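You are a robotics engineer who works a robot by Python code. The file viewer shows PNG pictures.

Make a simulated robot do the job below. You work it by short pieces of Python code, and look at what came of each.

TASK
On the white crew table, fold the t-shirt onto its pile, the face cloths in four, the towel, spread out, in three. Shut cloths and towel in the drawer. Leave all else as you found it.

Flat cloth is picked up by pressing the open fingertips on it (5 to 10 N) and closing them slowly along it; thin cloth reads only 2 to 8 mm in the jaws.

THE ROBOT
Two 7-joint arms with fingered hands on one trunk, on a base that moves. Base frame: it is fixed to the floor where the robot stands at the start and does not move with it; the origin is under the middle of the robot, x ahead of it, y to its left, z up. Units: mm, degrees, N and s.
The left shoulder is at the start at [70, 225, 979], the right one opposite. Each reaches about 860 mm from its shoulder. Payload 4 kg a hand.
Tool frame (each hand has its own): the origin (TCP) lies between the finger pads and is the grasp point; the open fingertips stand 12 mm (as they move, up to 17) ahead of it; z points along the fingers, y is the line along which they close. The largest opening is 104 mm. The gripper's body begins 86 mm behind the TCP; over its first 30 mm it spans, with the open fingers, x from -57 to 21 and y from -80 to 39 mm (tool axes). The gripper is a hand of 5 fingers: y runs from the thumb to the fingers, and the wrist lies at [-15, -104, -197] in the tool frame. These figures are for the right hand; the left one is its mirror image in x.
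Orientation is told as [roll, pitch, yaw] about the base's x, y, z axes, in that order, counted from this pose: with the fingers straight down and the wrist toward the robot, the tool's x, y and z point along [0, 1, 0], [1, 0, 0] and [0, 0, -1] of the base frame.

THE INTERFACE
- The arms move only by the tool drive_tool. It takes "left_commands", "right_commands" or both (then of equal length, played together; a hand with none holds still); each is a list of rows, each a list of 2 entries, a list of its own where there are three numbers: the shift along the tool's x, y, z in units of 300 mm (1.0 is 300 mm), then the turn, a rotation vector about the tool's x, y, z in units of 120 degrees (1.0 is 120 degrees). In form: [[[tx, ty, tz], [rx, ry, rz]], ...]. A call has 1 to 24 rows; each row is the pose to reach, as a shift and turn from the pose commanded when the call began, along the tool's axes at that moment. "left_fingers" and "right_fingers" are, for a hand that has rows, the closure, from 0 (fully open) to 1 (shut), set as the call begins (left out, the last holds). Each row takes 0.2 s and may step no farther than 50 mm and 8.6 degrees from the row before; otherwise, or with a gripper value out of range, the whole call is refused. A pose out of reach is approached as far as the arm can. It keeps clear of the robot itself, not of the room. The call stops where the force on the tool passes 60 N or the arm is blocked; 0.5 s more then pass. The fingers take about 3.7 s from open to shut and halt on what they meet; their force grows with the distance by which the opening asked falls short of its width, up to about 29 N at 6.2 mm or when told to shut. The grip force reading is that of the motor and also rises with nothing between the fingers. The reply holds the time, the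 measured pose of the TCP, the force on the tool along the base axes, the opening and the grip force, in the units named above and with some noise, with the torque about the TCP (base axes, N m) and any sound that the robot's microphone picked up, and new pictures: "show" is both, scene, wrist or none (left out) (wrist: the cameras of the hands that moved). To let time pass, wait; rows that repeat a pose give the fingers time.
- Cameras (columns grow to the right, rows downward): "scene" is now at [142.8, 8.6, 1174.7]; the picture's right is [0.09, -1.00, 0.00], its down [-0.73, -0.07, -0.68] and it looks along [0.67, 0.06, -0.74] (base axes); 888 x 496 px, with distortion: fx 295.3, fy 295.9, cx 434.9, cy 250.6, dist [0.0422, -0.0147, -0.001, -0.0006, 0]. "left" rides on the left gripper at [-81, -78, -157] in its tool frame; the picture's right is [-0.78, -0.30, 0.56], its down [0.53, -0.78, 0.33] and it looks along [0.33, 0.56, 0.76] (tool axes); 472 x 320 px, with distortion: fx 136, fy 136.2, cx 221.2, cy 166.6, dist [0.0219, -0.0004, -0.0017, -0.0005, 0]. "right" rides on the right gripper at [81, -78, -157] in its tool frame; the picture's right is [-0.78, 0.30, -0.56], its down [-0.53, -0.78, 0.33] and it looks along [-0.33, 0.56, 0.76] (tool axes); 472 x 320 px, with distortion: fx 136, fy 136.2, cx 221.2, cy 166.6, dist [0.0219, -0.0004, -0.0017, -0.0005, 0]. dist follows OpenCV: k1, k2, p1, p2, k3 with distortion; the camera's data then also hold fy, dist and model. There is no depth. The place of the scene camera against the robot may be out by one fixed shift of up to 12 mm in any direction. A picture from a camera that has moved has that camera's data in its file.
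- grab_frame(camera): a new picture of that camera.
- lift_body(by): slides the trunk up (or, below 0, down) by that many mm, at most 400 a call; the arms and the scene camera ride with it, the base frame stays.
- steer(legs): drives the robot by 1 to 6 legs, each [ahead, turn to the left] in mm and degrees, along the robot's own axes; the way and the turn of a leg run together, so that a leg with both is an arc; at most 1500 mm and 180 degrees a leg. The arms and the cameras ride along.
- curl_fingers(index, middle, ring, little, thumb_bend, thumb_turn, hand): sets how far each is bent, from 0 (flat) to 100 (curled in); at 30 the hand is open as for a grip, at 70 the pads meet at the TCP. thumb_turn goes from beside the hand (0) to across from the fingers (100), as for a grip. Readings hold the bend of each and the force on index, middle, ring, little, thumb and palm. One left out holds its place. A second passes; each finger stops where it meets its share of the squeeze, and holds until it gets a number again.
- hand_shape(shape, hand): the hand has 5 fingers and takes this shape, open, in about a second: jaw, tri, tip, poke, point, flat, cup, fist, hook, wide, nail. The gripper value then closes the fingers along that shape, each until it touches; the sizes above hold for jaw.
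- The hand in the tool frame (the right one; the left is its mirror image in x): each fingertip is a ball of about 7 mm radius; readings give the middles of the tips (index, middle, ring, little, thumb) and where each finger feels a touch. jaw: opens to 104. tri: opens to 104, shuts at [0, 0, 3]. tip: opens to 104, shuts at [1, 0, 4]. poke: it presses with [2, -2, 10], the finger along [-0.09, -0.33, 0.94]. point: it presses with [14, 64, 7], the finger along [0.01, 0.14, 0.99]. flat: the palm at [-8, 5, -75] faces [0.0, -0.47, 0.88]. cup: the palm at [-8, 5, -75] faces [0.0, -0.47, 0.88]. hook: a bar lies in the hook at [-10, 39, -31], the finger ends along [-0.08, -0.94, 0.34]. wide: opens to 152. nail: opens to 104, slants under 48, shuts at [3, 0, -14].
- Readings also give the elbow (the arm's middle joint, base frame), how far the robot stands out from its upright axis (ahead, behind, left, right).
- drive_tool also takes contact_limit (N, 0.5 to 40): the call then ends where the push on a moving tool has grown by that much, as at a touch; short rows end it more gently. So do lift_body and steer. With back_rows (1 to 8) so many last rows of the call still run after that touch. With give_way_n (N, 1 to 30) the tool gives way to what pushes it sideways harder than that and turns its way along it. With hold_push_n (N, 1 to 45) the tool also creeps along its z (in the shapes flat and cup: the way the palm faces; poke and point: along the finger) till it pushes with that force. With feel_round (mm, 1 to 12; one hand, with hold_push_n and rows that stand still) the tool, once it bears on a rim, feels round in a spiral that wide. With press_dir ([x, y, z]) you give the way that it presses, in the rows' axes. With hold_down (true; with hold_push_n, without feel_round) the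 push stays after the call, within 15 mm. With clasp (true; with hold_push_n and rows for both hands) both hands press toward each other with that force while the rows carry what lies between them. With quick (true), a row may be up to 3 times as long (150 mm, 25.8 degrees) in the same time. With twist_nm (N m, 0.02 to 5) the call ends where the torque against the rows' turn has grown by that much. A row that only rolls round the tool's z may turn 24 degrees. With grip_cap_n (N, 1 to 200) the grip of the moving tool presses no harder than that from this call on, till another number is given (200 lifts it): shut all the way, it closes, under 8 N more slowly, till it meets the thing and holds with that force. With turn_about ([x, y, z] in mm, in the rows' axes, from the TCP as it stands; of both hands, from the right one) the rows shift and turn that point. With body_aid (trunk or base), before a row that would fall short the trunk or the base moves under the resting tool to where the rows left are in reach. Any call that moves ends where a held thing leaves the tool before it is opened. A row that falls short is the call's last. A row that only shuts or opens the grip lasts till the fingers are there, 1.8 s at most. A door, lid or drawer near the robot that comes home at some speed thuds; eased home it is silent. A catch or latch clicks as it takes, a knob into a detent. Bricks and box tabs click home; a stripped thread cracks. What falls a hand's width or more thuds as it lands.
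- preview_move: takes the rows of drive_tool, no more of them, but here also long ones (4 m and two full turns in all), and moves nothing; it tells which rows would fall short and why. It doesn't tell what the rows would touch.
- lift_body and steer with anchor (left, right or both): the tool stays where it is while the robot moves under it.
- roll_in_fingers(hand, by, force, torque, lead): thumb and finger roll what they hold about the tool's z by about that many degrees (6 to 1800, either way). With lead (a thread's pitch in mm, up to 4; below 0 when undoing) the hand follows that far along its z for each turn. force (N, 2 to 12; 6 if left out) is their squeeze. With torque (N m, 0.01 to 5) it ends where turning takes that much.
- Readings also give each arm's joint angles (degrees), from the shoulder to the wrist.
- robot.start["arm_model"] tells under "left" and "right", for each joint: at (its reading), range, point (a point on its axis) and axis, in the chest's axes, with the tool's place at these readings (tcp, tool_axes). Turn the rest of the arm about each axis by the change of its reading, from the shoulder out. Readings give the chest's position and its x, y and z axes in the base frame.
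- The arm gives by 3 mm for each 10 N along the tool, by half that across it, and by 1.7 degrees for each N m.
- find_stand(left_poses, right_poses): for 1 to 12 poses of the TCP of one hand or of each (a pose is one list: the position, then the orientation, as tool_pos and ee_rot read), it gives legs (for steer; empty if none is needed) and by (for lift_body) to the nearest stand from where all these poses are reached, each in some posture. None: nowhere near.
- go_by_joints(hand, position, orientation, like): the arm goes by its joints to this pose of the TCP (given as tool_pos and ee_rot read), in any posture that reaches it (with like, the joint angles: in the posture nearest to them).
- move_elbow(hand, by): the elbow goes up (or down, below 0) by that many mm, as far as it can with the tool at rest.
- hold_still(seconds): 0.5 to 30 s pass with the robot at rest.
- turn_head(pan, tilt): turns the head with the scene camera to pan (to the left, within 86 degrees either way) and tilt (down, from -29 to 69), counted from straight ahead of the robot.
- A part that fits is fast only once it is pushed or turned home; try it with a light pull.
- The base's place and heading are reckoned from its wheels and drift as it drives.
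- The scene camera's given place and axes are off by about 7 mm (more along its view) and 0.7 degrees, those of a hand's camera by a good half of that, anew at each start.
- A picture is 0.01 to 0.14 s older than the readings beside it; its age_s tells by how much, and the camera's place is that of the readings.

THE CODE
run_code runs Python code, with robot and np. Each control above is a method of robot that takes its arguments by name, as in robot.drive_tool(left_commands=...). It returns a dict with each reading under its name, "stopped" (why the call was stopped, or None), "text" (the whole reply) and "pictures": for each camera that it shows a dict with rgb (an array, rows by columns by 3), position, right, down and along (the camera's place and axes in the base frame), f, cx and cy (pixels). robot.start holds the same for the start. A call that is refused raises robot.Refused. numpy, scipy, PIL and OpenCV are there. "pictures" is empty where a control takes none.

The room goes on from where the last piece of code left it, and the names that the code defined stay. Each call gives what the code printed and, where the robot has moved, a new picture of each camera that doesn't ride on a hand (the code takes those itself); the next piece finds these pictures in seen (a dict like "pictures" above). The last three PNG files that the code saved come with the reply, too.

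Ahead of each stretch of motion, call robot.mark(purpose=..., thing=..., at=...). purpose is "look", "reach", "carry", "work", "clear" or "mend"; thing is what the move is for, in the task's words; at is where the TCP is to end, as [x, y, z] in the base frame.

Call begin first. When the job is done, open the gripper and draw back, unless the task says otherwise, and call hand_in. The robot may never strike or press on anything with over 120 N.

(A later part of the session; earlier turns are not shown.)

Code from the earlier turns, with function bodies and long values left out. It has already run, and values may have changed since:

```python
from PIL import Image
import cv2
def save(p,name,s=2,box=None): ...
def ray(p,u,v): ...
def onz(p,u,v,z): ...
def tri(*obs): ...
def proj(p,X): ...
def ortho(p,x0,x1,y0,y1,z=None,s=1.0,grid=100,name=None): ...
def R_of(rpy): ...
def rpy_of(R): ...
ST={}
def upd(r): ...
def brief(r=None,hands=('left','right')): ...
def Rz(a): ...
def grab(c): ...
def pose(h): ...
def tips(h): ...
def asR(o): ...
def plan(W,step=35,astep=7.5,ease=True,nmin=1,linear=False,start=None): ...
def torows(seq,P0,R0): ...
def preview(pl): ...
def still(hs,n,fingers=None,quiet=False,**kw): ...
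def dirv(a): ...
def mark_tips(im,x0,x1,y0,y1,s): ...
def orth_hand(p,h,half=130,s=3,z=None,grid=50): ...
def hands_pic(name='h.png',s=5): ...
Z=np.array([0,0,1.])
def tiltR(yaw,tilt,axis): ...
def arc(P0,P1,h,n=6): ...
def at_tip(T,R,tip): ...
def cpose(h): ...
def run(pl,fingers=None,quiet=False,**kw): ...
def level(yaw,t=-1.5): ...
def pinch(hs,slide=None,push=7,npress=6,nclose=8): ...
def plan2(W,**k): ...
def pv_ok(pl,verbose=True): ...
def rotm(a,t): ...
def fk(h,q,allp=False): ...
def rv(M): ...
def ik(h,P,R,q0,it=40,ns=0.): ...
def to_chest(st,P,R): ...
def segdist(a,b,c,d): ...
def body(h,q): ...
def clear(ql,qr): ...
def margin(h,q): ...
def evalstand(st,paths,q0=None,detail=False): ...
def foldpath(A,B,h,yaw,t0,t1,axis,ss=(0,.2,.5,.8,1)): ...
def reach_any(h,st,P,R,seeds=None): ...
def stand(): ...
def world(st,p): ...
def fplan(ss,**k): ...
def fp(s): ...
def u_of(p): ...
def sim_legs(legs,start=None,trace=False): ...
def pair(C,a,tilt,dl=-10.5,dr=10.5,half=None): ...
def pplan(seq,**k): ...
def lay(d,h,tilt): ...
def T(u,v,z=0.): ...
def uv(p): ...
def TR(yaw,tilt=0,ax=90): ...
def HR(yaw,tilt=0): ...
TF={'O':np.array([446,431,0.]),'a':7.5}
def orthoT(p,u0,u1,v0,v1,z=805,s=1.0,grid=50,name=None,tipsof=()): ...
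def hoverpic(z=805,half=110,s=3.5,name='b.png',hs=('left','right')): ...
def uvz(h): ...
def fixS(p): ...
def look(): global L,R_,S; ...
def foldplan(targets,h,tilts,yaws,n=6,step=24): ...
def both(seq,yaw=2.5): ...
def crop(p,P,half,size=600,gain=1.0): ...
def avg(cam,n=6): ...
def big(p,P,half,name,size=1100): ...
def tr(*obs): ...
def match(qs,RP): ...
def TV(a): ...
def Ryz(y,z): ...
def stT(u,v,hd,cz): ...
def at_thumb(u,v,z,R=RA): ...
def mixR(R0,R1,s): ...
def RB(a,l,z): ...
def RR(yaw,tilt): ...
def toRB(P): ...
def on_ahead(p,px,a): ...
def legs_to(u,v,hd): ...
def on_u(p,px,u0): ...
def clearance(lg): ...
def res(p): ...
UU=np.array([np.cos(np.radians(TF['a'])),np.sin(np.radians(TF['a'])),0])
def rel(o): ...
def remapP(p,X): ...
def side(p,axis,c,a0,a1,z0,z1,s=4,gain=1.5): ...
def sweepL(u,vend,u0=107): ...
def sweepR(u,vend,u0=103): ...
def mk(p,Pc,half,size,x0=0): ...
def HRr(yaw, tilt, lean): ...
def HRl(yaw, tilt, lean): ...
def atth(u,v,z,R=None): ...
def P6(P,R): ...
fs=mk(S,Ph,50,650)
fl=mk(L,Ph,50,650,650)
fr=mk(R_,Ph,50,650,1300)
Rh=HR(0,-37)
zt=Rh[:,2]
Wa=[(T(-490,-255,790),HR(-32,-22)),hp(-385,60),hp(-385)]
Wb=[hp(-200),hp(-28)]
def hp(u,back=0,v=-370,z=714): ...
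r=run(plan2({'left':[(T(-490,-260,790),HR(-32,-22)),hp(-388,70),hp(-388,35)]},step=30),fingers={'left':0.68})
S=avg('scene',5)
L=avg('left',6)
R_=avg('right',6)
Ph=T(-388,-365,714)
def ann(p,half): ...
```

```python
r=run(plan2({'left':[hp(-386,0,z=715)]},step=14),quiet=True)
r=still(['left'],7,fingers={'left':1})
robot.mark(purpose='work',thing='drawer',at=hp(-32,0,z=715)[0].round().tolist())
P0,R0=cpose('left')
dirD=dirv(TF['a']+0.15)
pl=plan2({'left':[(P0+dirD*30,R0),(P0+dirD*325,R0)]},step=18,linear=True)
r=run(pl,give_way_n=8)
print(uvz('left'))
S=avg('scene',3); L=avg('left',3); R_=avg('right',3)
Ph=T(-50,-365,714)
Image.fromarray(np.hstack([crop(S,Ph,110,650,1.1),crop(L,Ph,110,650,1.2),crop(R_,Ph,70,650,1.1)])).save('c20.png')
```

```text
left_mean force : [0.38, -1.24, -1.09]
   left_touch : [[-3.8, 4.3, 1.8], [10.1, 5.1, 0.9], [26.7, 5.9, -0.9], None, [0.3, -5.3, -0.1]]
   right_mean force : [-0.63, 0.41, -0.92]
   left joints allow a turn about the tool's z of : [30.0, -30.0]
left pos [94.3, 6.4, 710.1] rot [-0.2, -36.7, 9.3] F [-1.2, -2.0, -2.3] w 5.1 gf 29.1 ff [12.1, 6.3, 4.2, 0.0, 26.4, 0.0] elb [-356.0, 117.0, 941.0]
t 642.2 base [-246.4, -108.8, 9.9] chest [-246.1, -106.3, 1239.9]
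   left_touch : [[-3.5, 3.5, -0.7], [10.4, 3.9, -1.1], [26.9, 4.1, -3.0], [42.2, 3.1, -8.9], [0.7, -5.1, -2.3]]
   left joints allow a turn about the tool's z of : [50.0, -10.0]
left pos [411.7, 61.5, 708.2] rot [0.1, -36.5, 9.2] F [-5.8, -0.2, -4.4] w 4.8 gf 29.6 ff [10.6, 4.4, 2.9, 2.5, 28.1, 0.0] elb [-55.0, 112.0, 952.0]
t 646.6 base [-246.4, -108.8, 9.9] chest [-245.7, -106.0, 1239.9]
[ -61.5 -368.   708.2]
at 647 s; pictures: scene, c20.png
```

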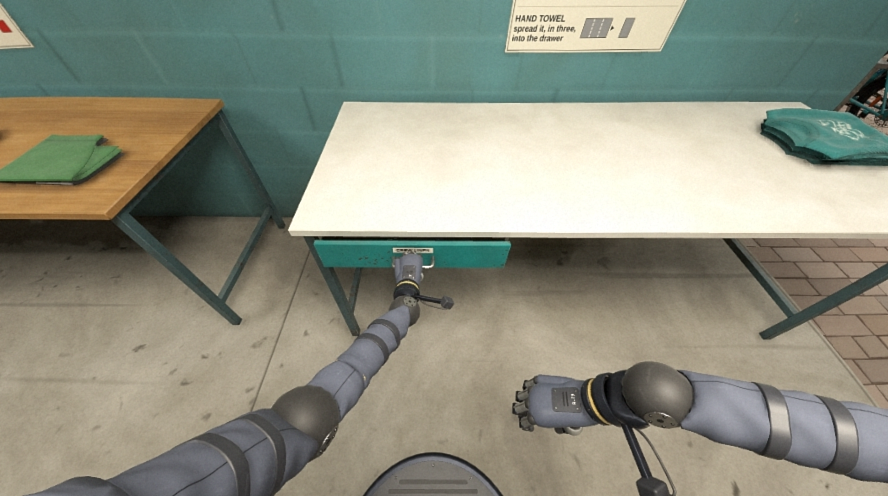

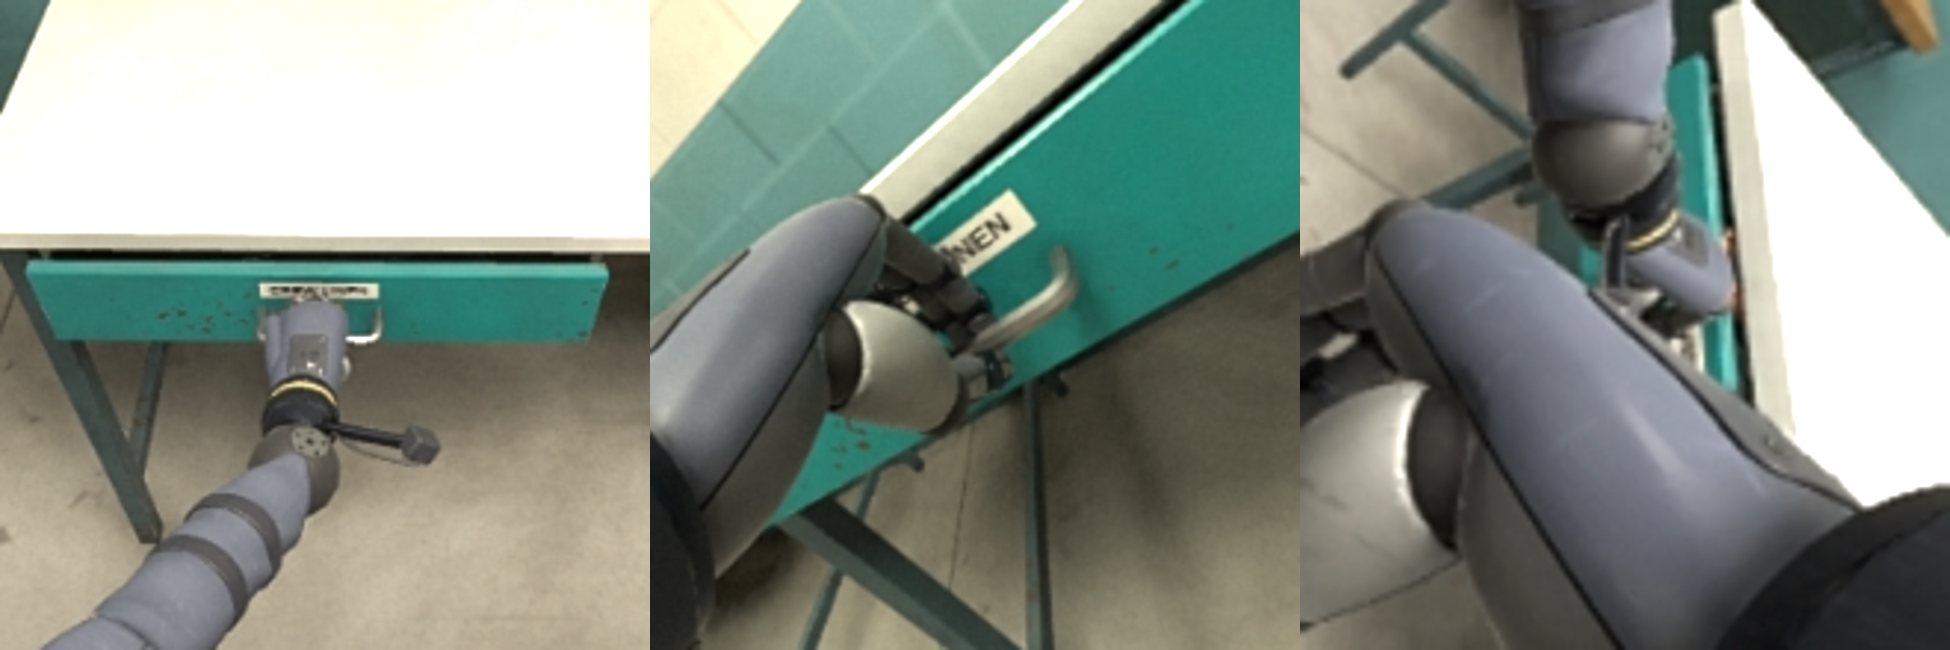

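```python
P1,R1=pose('left')
pl={'left':[(P1+dirD*d+Z*min(1.5,d/4),R1) for d in np.r_[np.arange(5,26,5),np.arange(27.5,43,2.5)]]}
r=run(pl,contact_limit=9)
print(uvz('left'),'travel',np.round((pose('left')[0]-P0)@dirD,1)); print(r['text'][:300])
S=avg('scene',3); L=avg('left',3); R_=avg('right',3)
Image.fromarray(np.hstack([crop(S,Ph,110,650,1.1),crop(L,Ph,110,650,1.2),crop(R_,Ph,50,650,1.1)])).save('c21.png')
```

```text
STOPPED: stopped in row 11 (left hand): the force on the tool changed by as much as was asked; the commanded pose now lies on the row's line, as far along as the tool got
   left_touch : [[-5.4, 4.1, -3.2], [10.5, 2.7, -2.1], [27.3, 4.1, -4.5], [43.2, 3.8, -11.2], [-0.4, -5.5, -5.0]]
   left joints allow a turn about the tool's z of : [50.0, 0.0]
   heard : click
   stopped in row 11 (left hand) : the force on the tool changed by as much as was asked; the commanded pose now lies on the row's line, as far along as the tool got
left pos [445.0, 67.1, 706.7] rot [0.4, -36.4, 8.9] F [-2.3, -1.5, -5.1] w 4.6 gf 28.8 ff [10.1, 3.7, 2.0, 5.9, 25.4, 0.0] elb [7.0, 110.0, 997.0]
t 649.4 base [-246.3, -108.8, 9.9] chest [-245.0, -106.3, 1239.8]
[ -27.7 -367.9  706.7] travel 355.9
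clock: 649.4
left_tool_pos: [445.0, 67.1, 706.7]
left_ee_rot: [0.4, -36.4, 8.9]
left_force: [-2.3, -1.5, -5.1]
left_torque: [0.23, -0.02, 0.17]
left_grip_width: 4.6
left_finger_force: 28.8
left_shape: jaw
left_bend: [71.0, 71.0, 70.0, 71.0, 68.0, 100.0]
left_finger forces: [10.1, 3.7, 2.0, 5.9, 25.4
at 649 s; pictures: scene, c21.png
```

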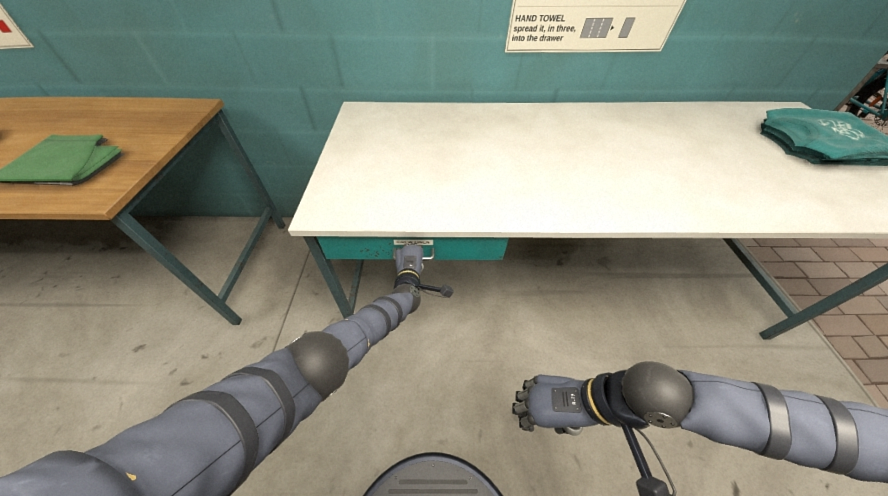

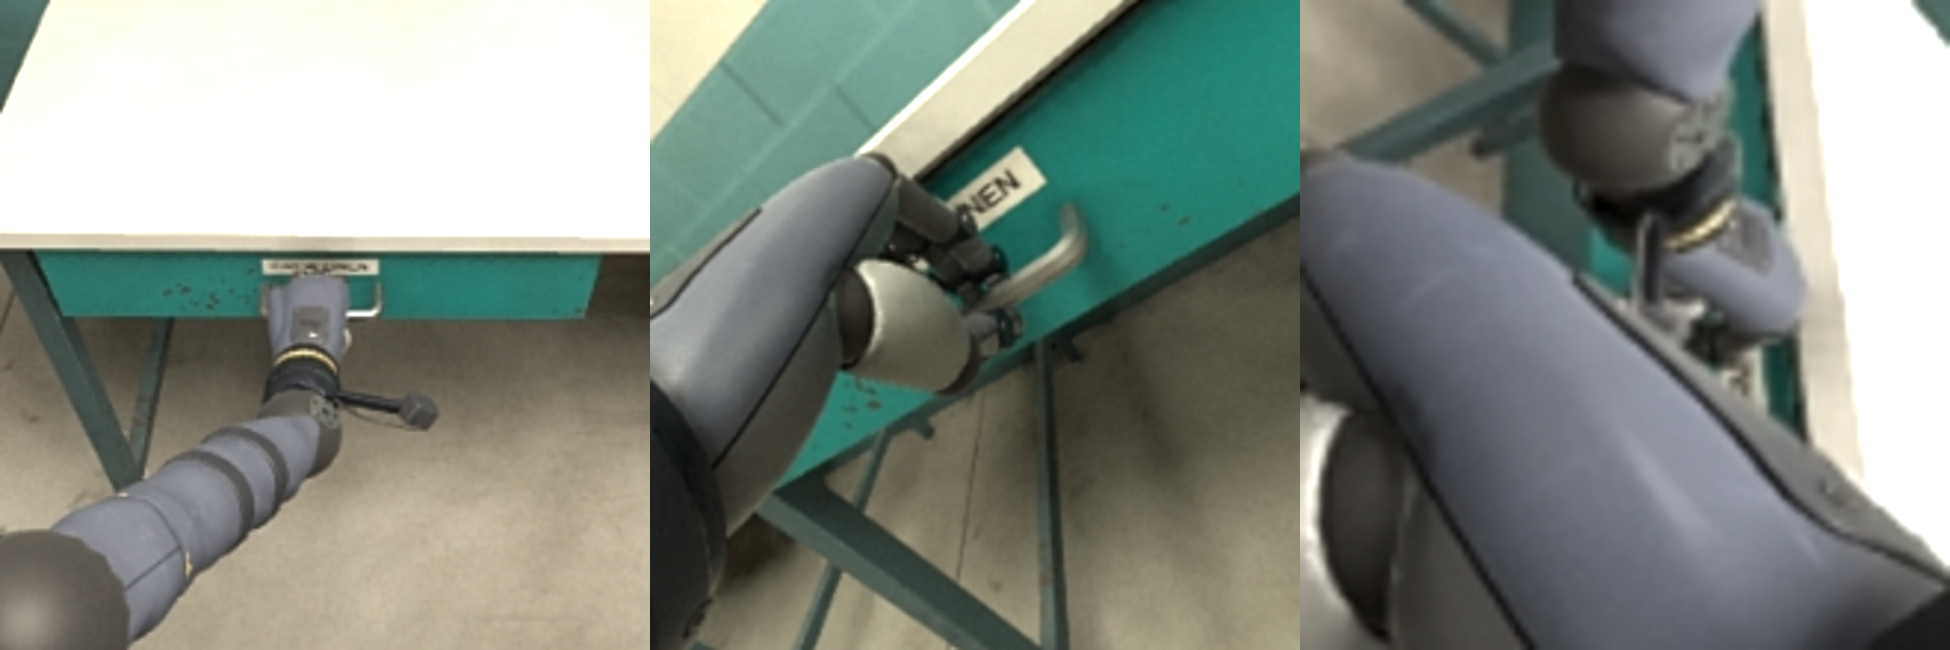

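```python
P2,R2=pose('left')
robot.mark(purpose='clear',thing='drawer',at=T(-300,-250,850).round().tolist())
r=still(['left'],5,fingers={'left':0.7},quiet=True); print(ST['left_grip_width'],ST['left_force'])
r=run(plan2({'left':[(P2-zt*25-UU*3,Rh),(P2-zt*55-UU*12,Rh)]},step=16),quiet=True)
Pr,Rr=cpose('right')
pl=plan2({'left':[(T(-160,-330,810),HR(-8,-32)),(T(-330,-230,850),HR(-30,-20))],'right':[(Pr,Rr),(Pr,Rr)]},step=22)
print(pv_ok(pl))
r=run(pl,fingers={'left':0,'right':0})
S=avg('scene',8); L=avg('left',6); R_=avg('right',6)
Ph=T(-34,-360,714)
Image.fromarray(np.hstack([crop(S,Ph,110,650,1.1),crop(L,Ph,90,650,1.2),crop(R_,Ph,60,650,1.1)])).save('c22.png')
Image.fromarray(S['rgb']).resize((1776,992),Image.LANCZOS).save('s2.png')
orthoT(S,-100,50,-700,-30,z=714,s=2.4,grid=25,name='o5.png')
```

```text
32.2 [1.0, 0.4, -1.7]
True
   left joints allow a turn about the tool's z of : [30.0, -130.0]
   right joints allow a turn about the tool's z of : [40.0, -230.0]
left pos [123.4, 154.5, 848.0] rot [-0.1, -20.2, -20.9] F [1.0, -2.3, -1.6] w 96.6 gf 0.0 ff [0.0, 0.0, 0.0, 0.1, 0.0, 0.0] elb [-239.0, 427.1, 1103.0]
right pos [28.4, -257.6, 819.0] rot [0.1, 7.6, 89.5] F [-0.9, 0.3, -1.5] w 102.8 gf 0.1 ff [0.1, 0.0, 0.0, 0.0, 0.0, 0.0] elb [-32.0, -614.0, 1144.0]
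t 657.3 base [-246.4, -108.8, 9.9] chest [-246.7, -106.1, 1240.2]
at 663 s; pictures: scene, c22.png, s2.png, o5.png
```

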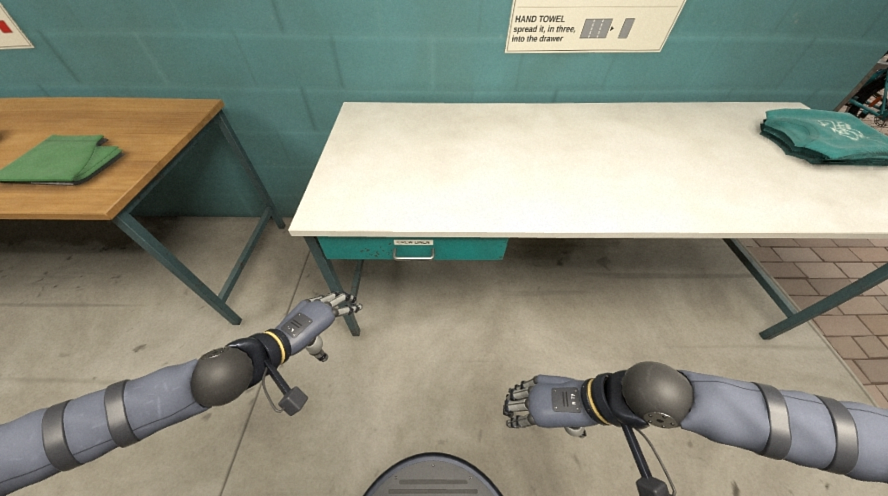

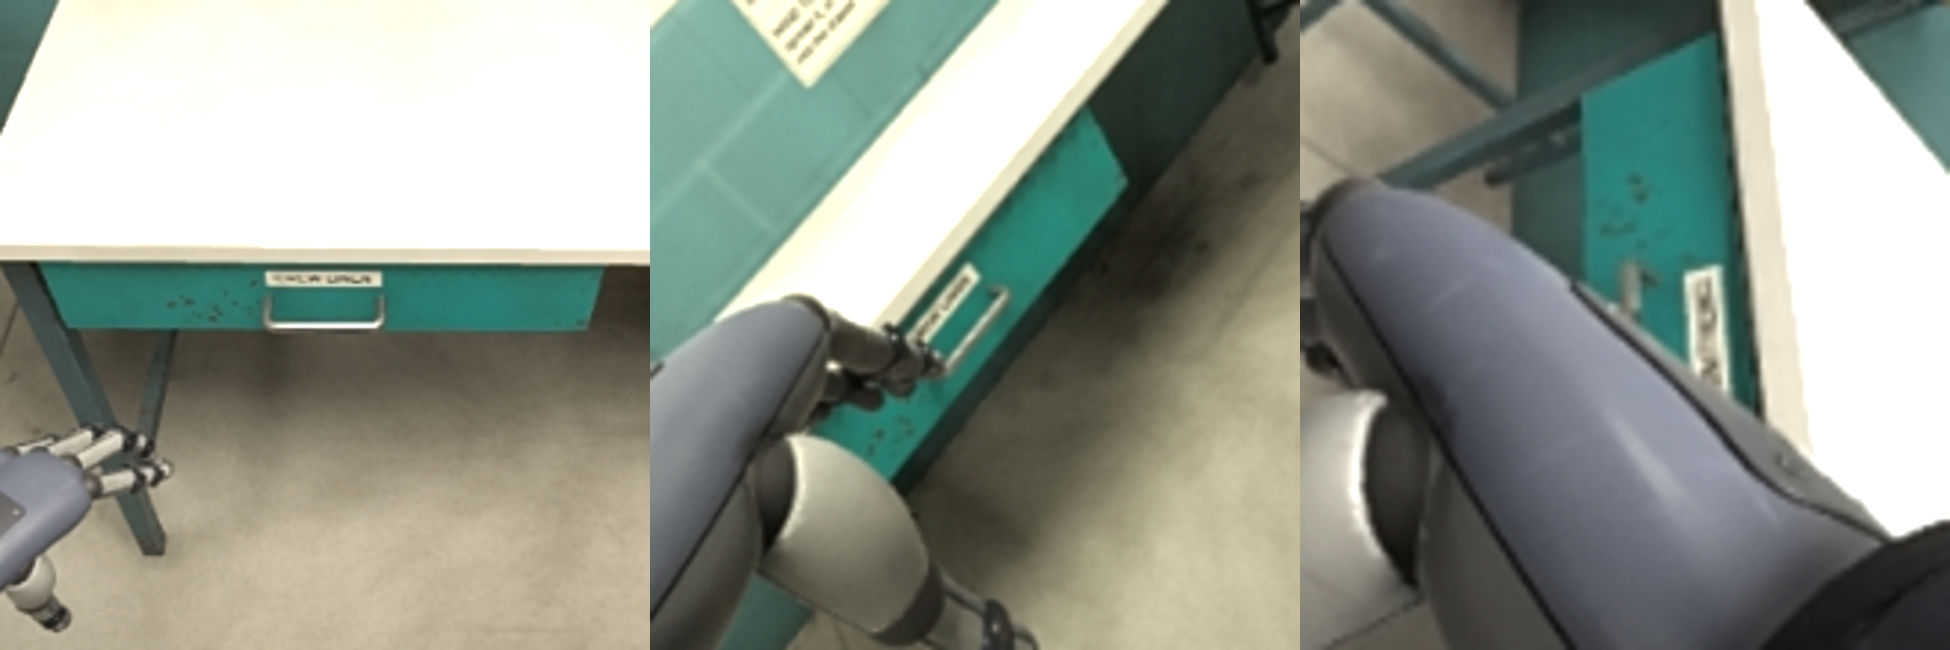

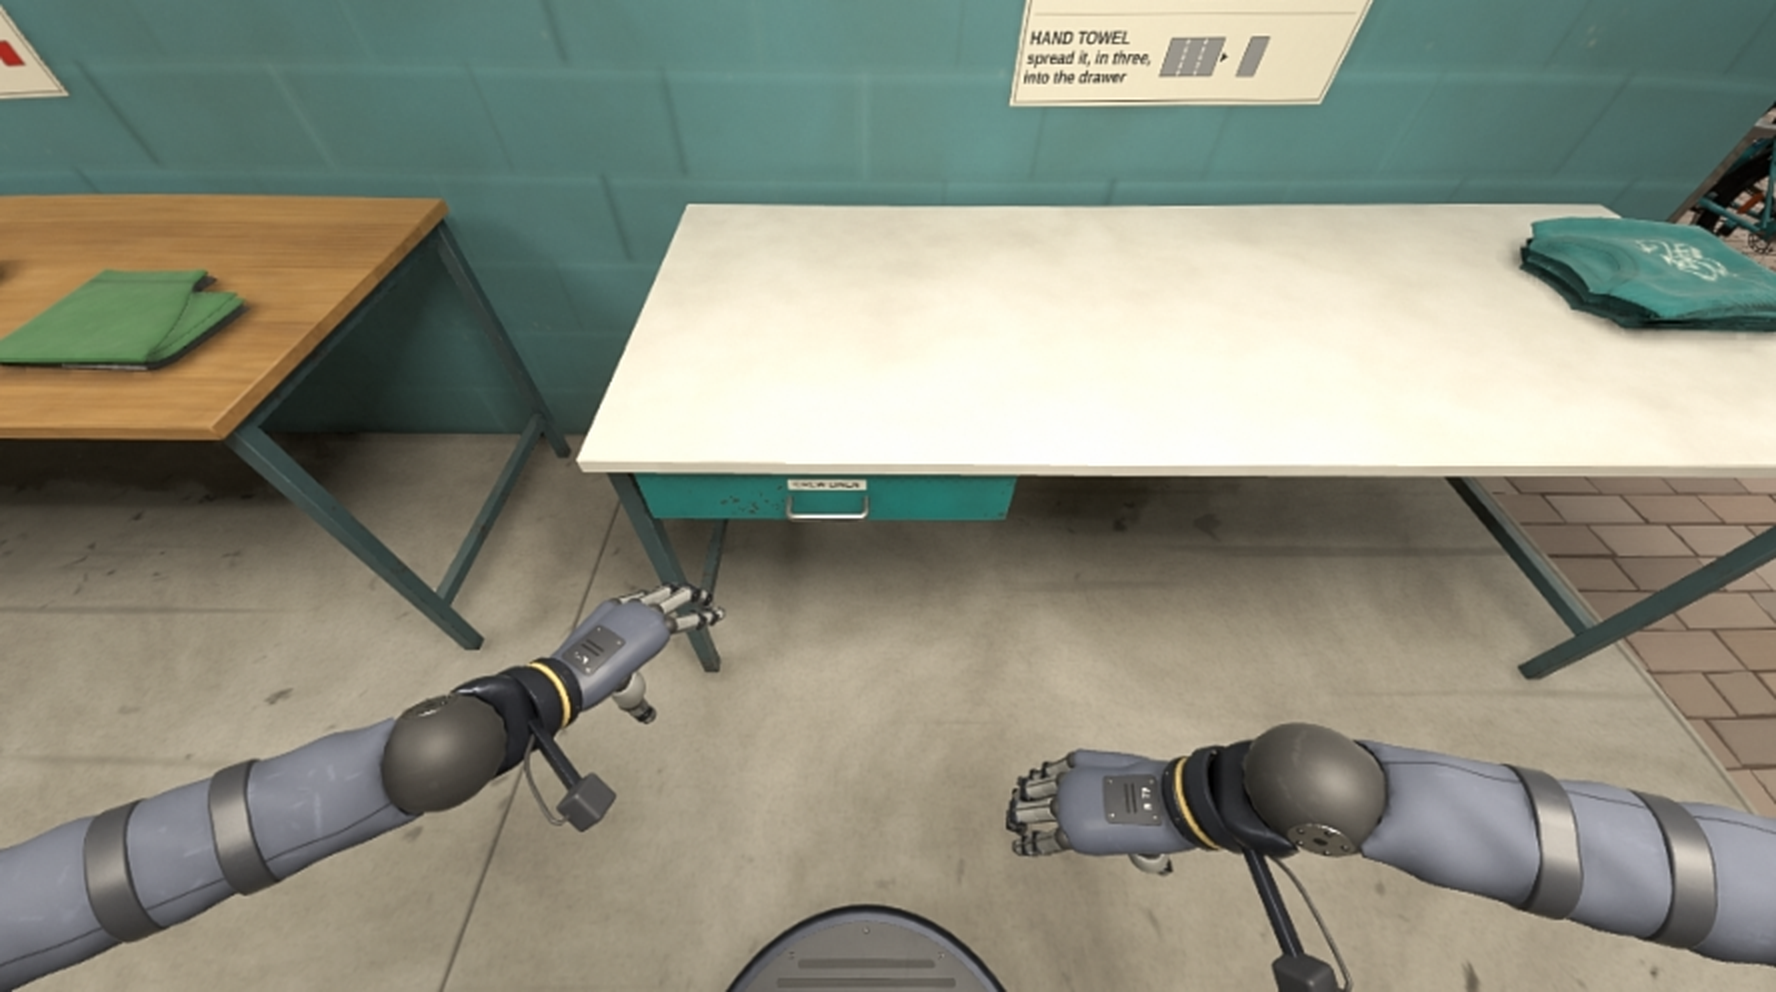

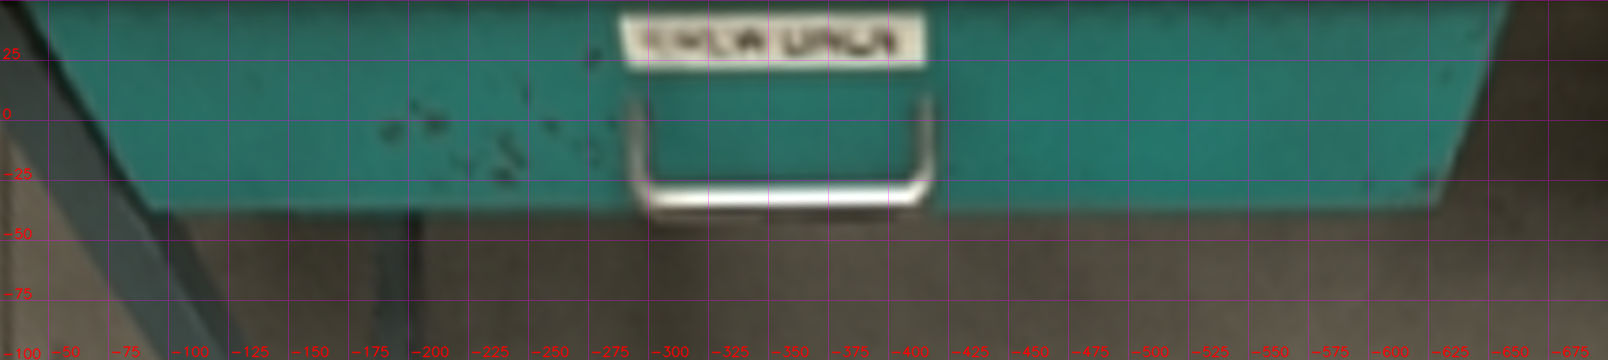

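Request:
hand_in()

```text
Handed in.
```

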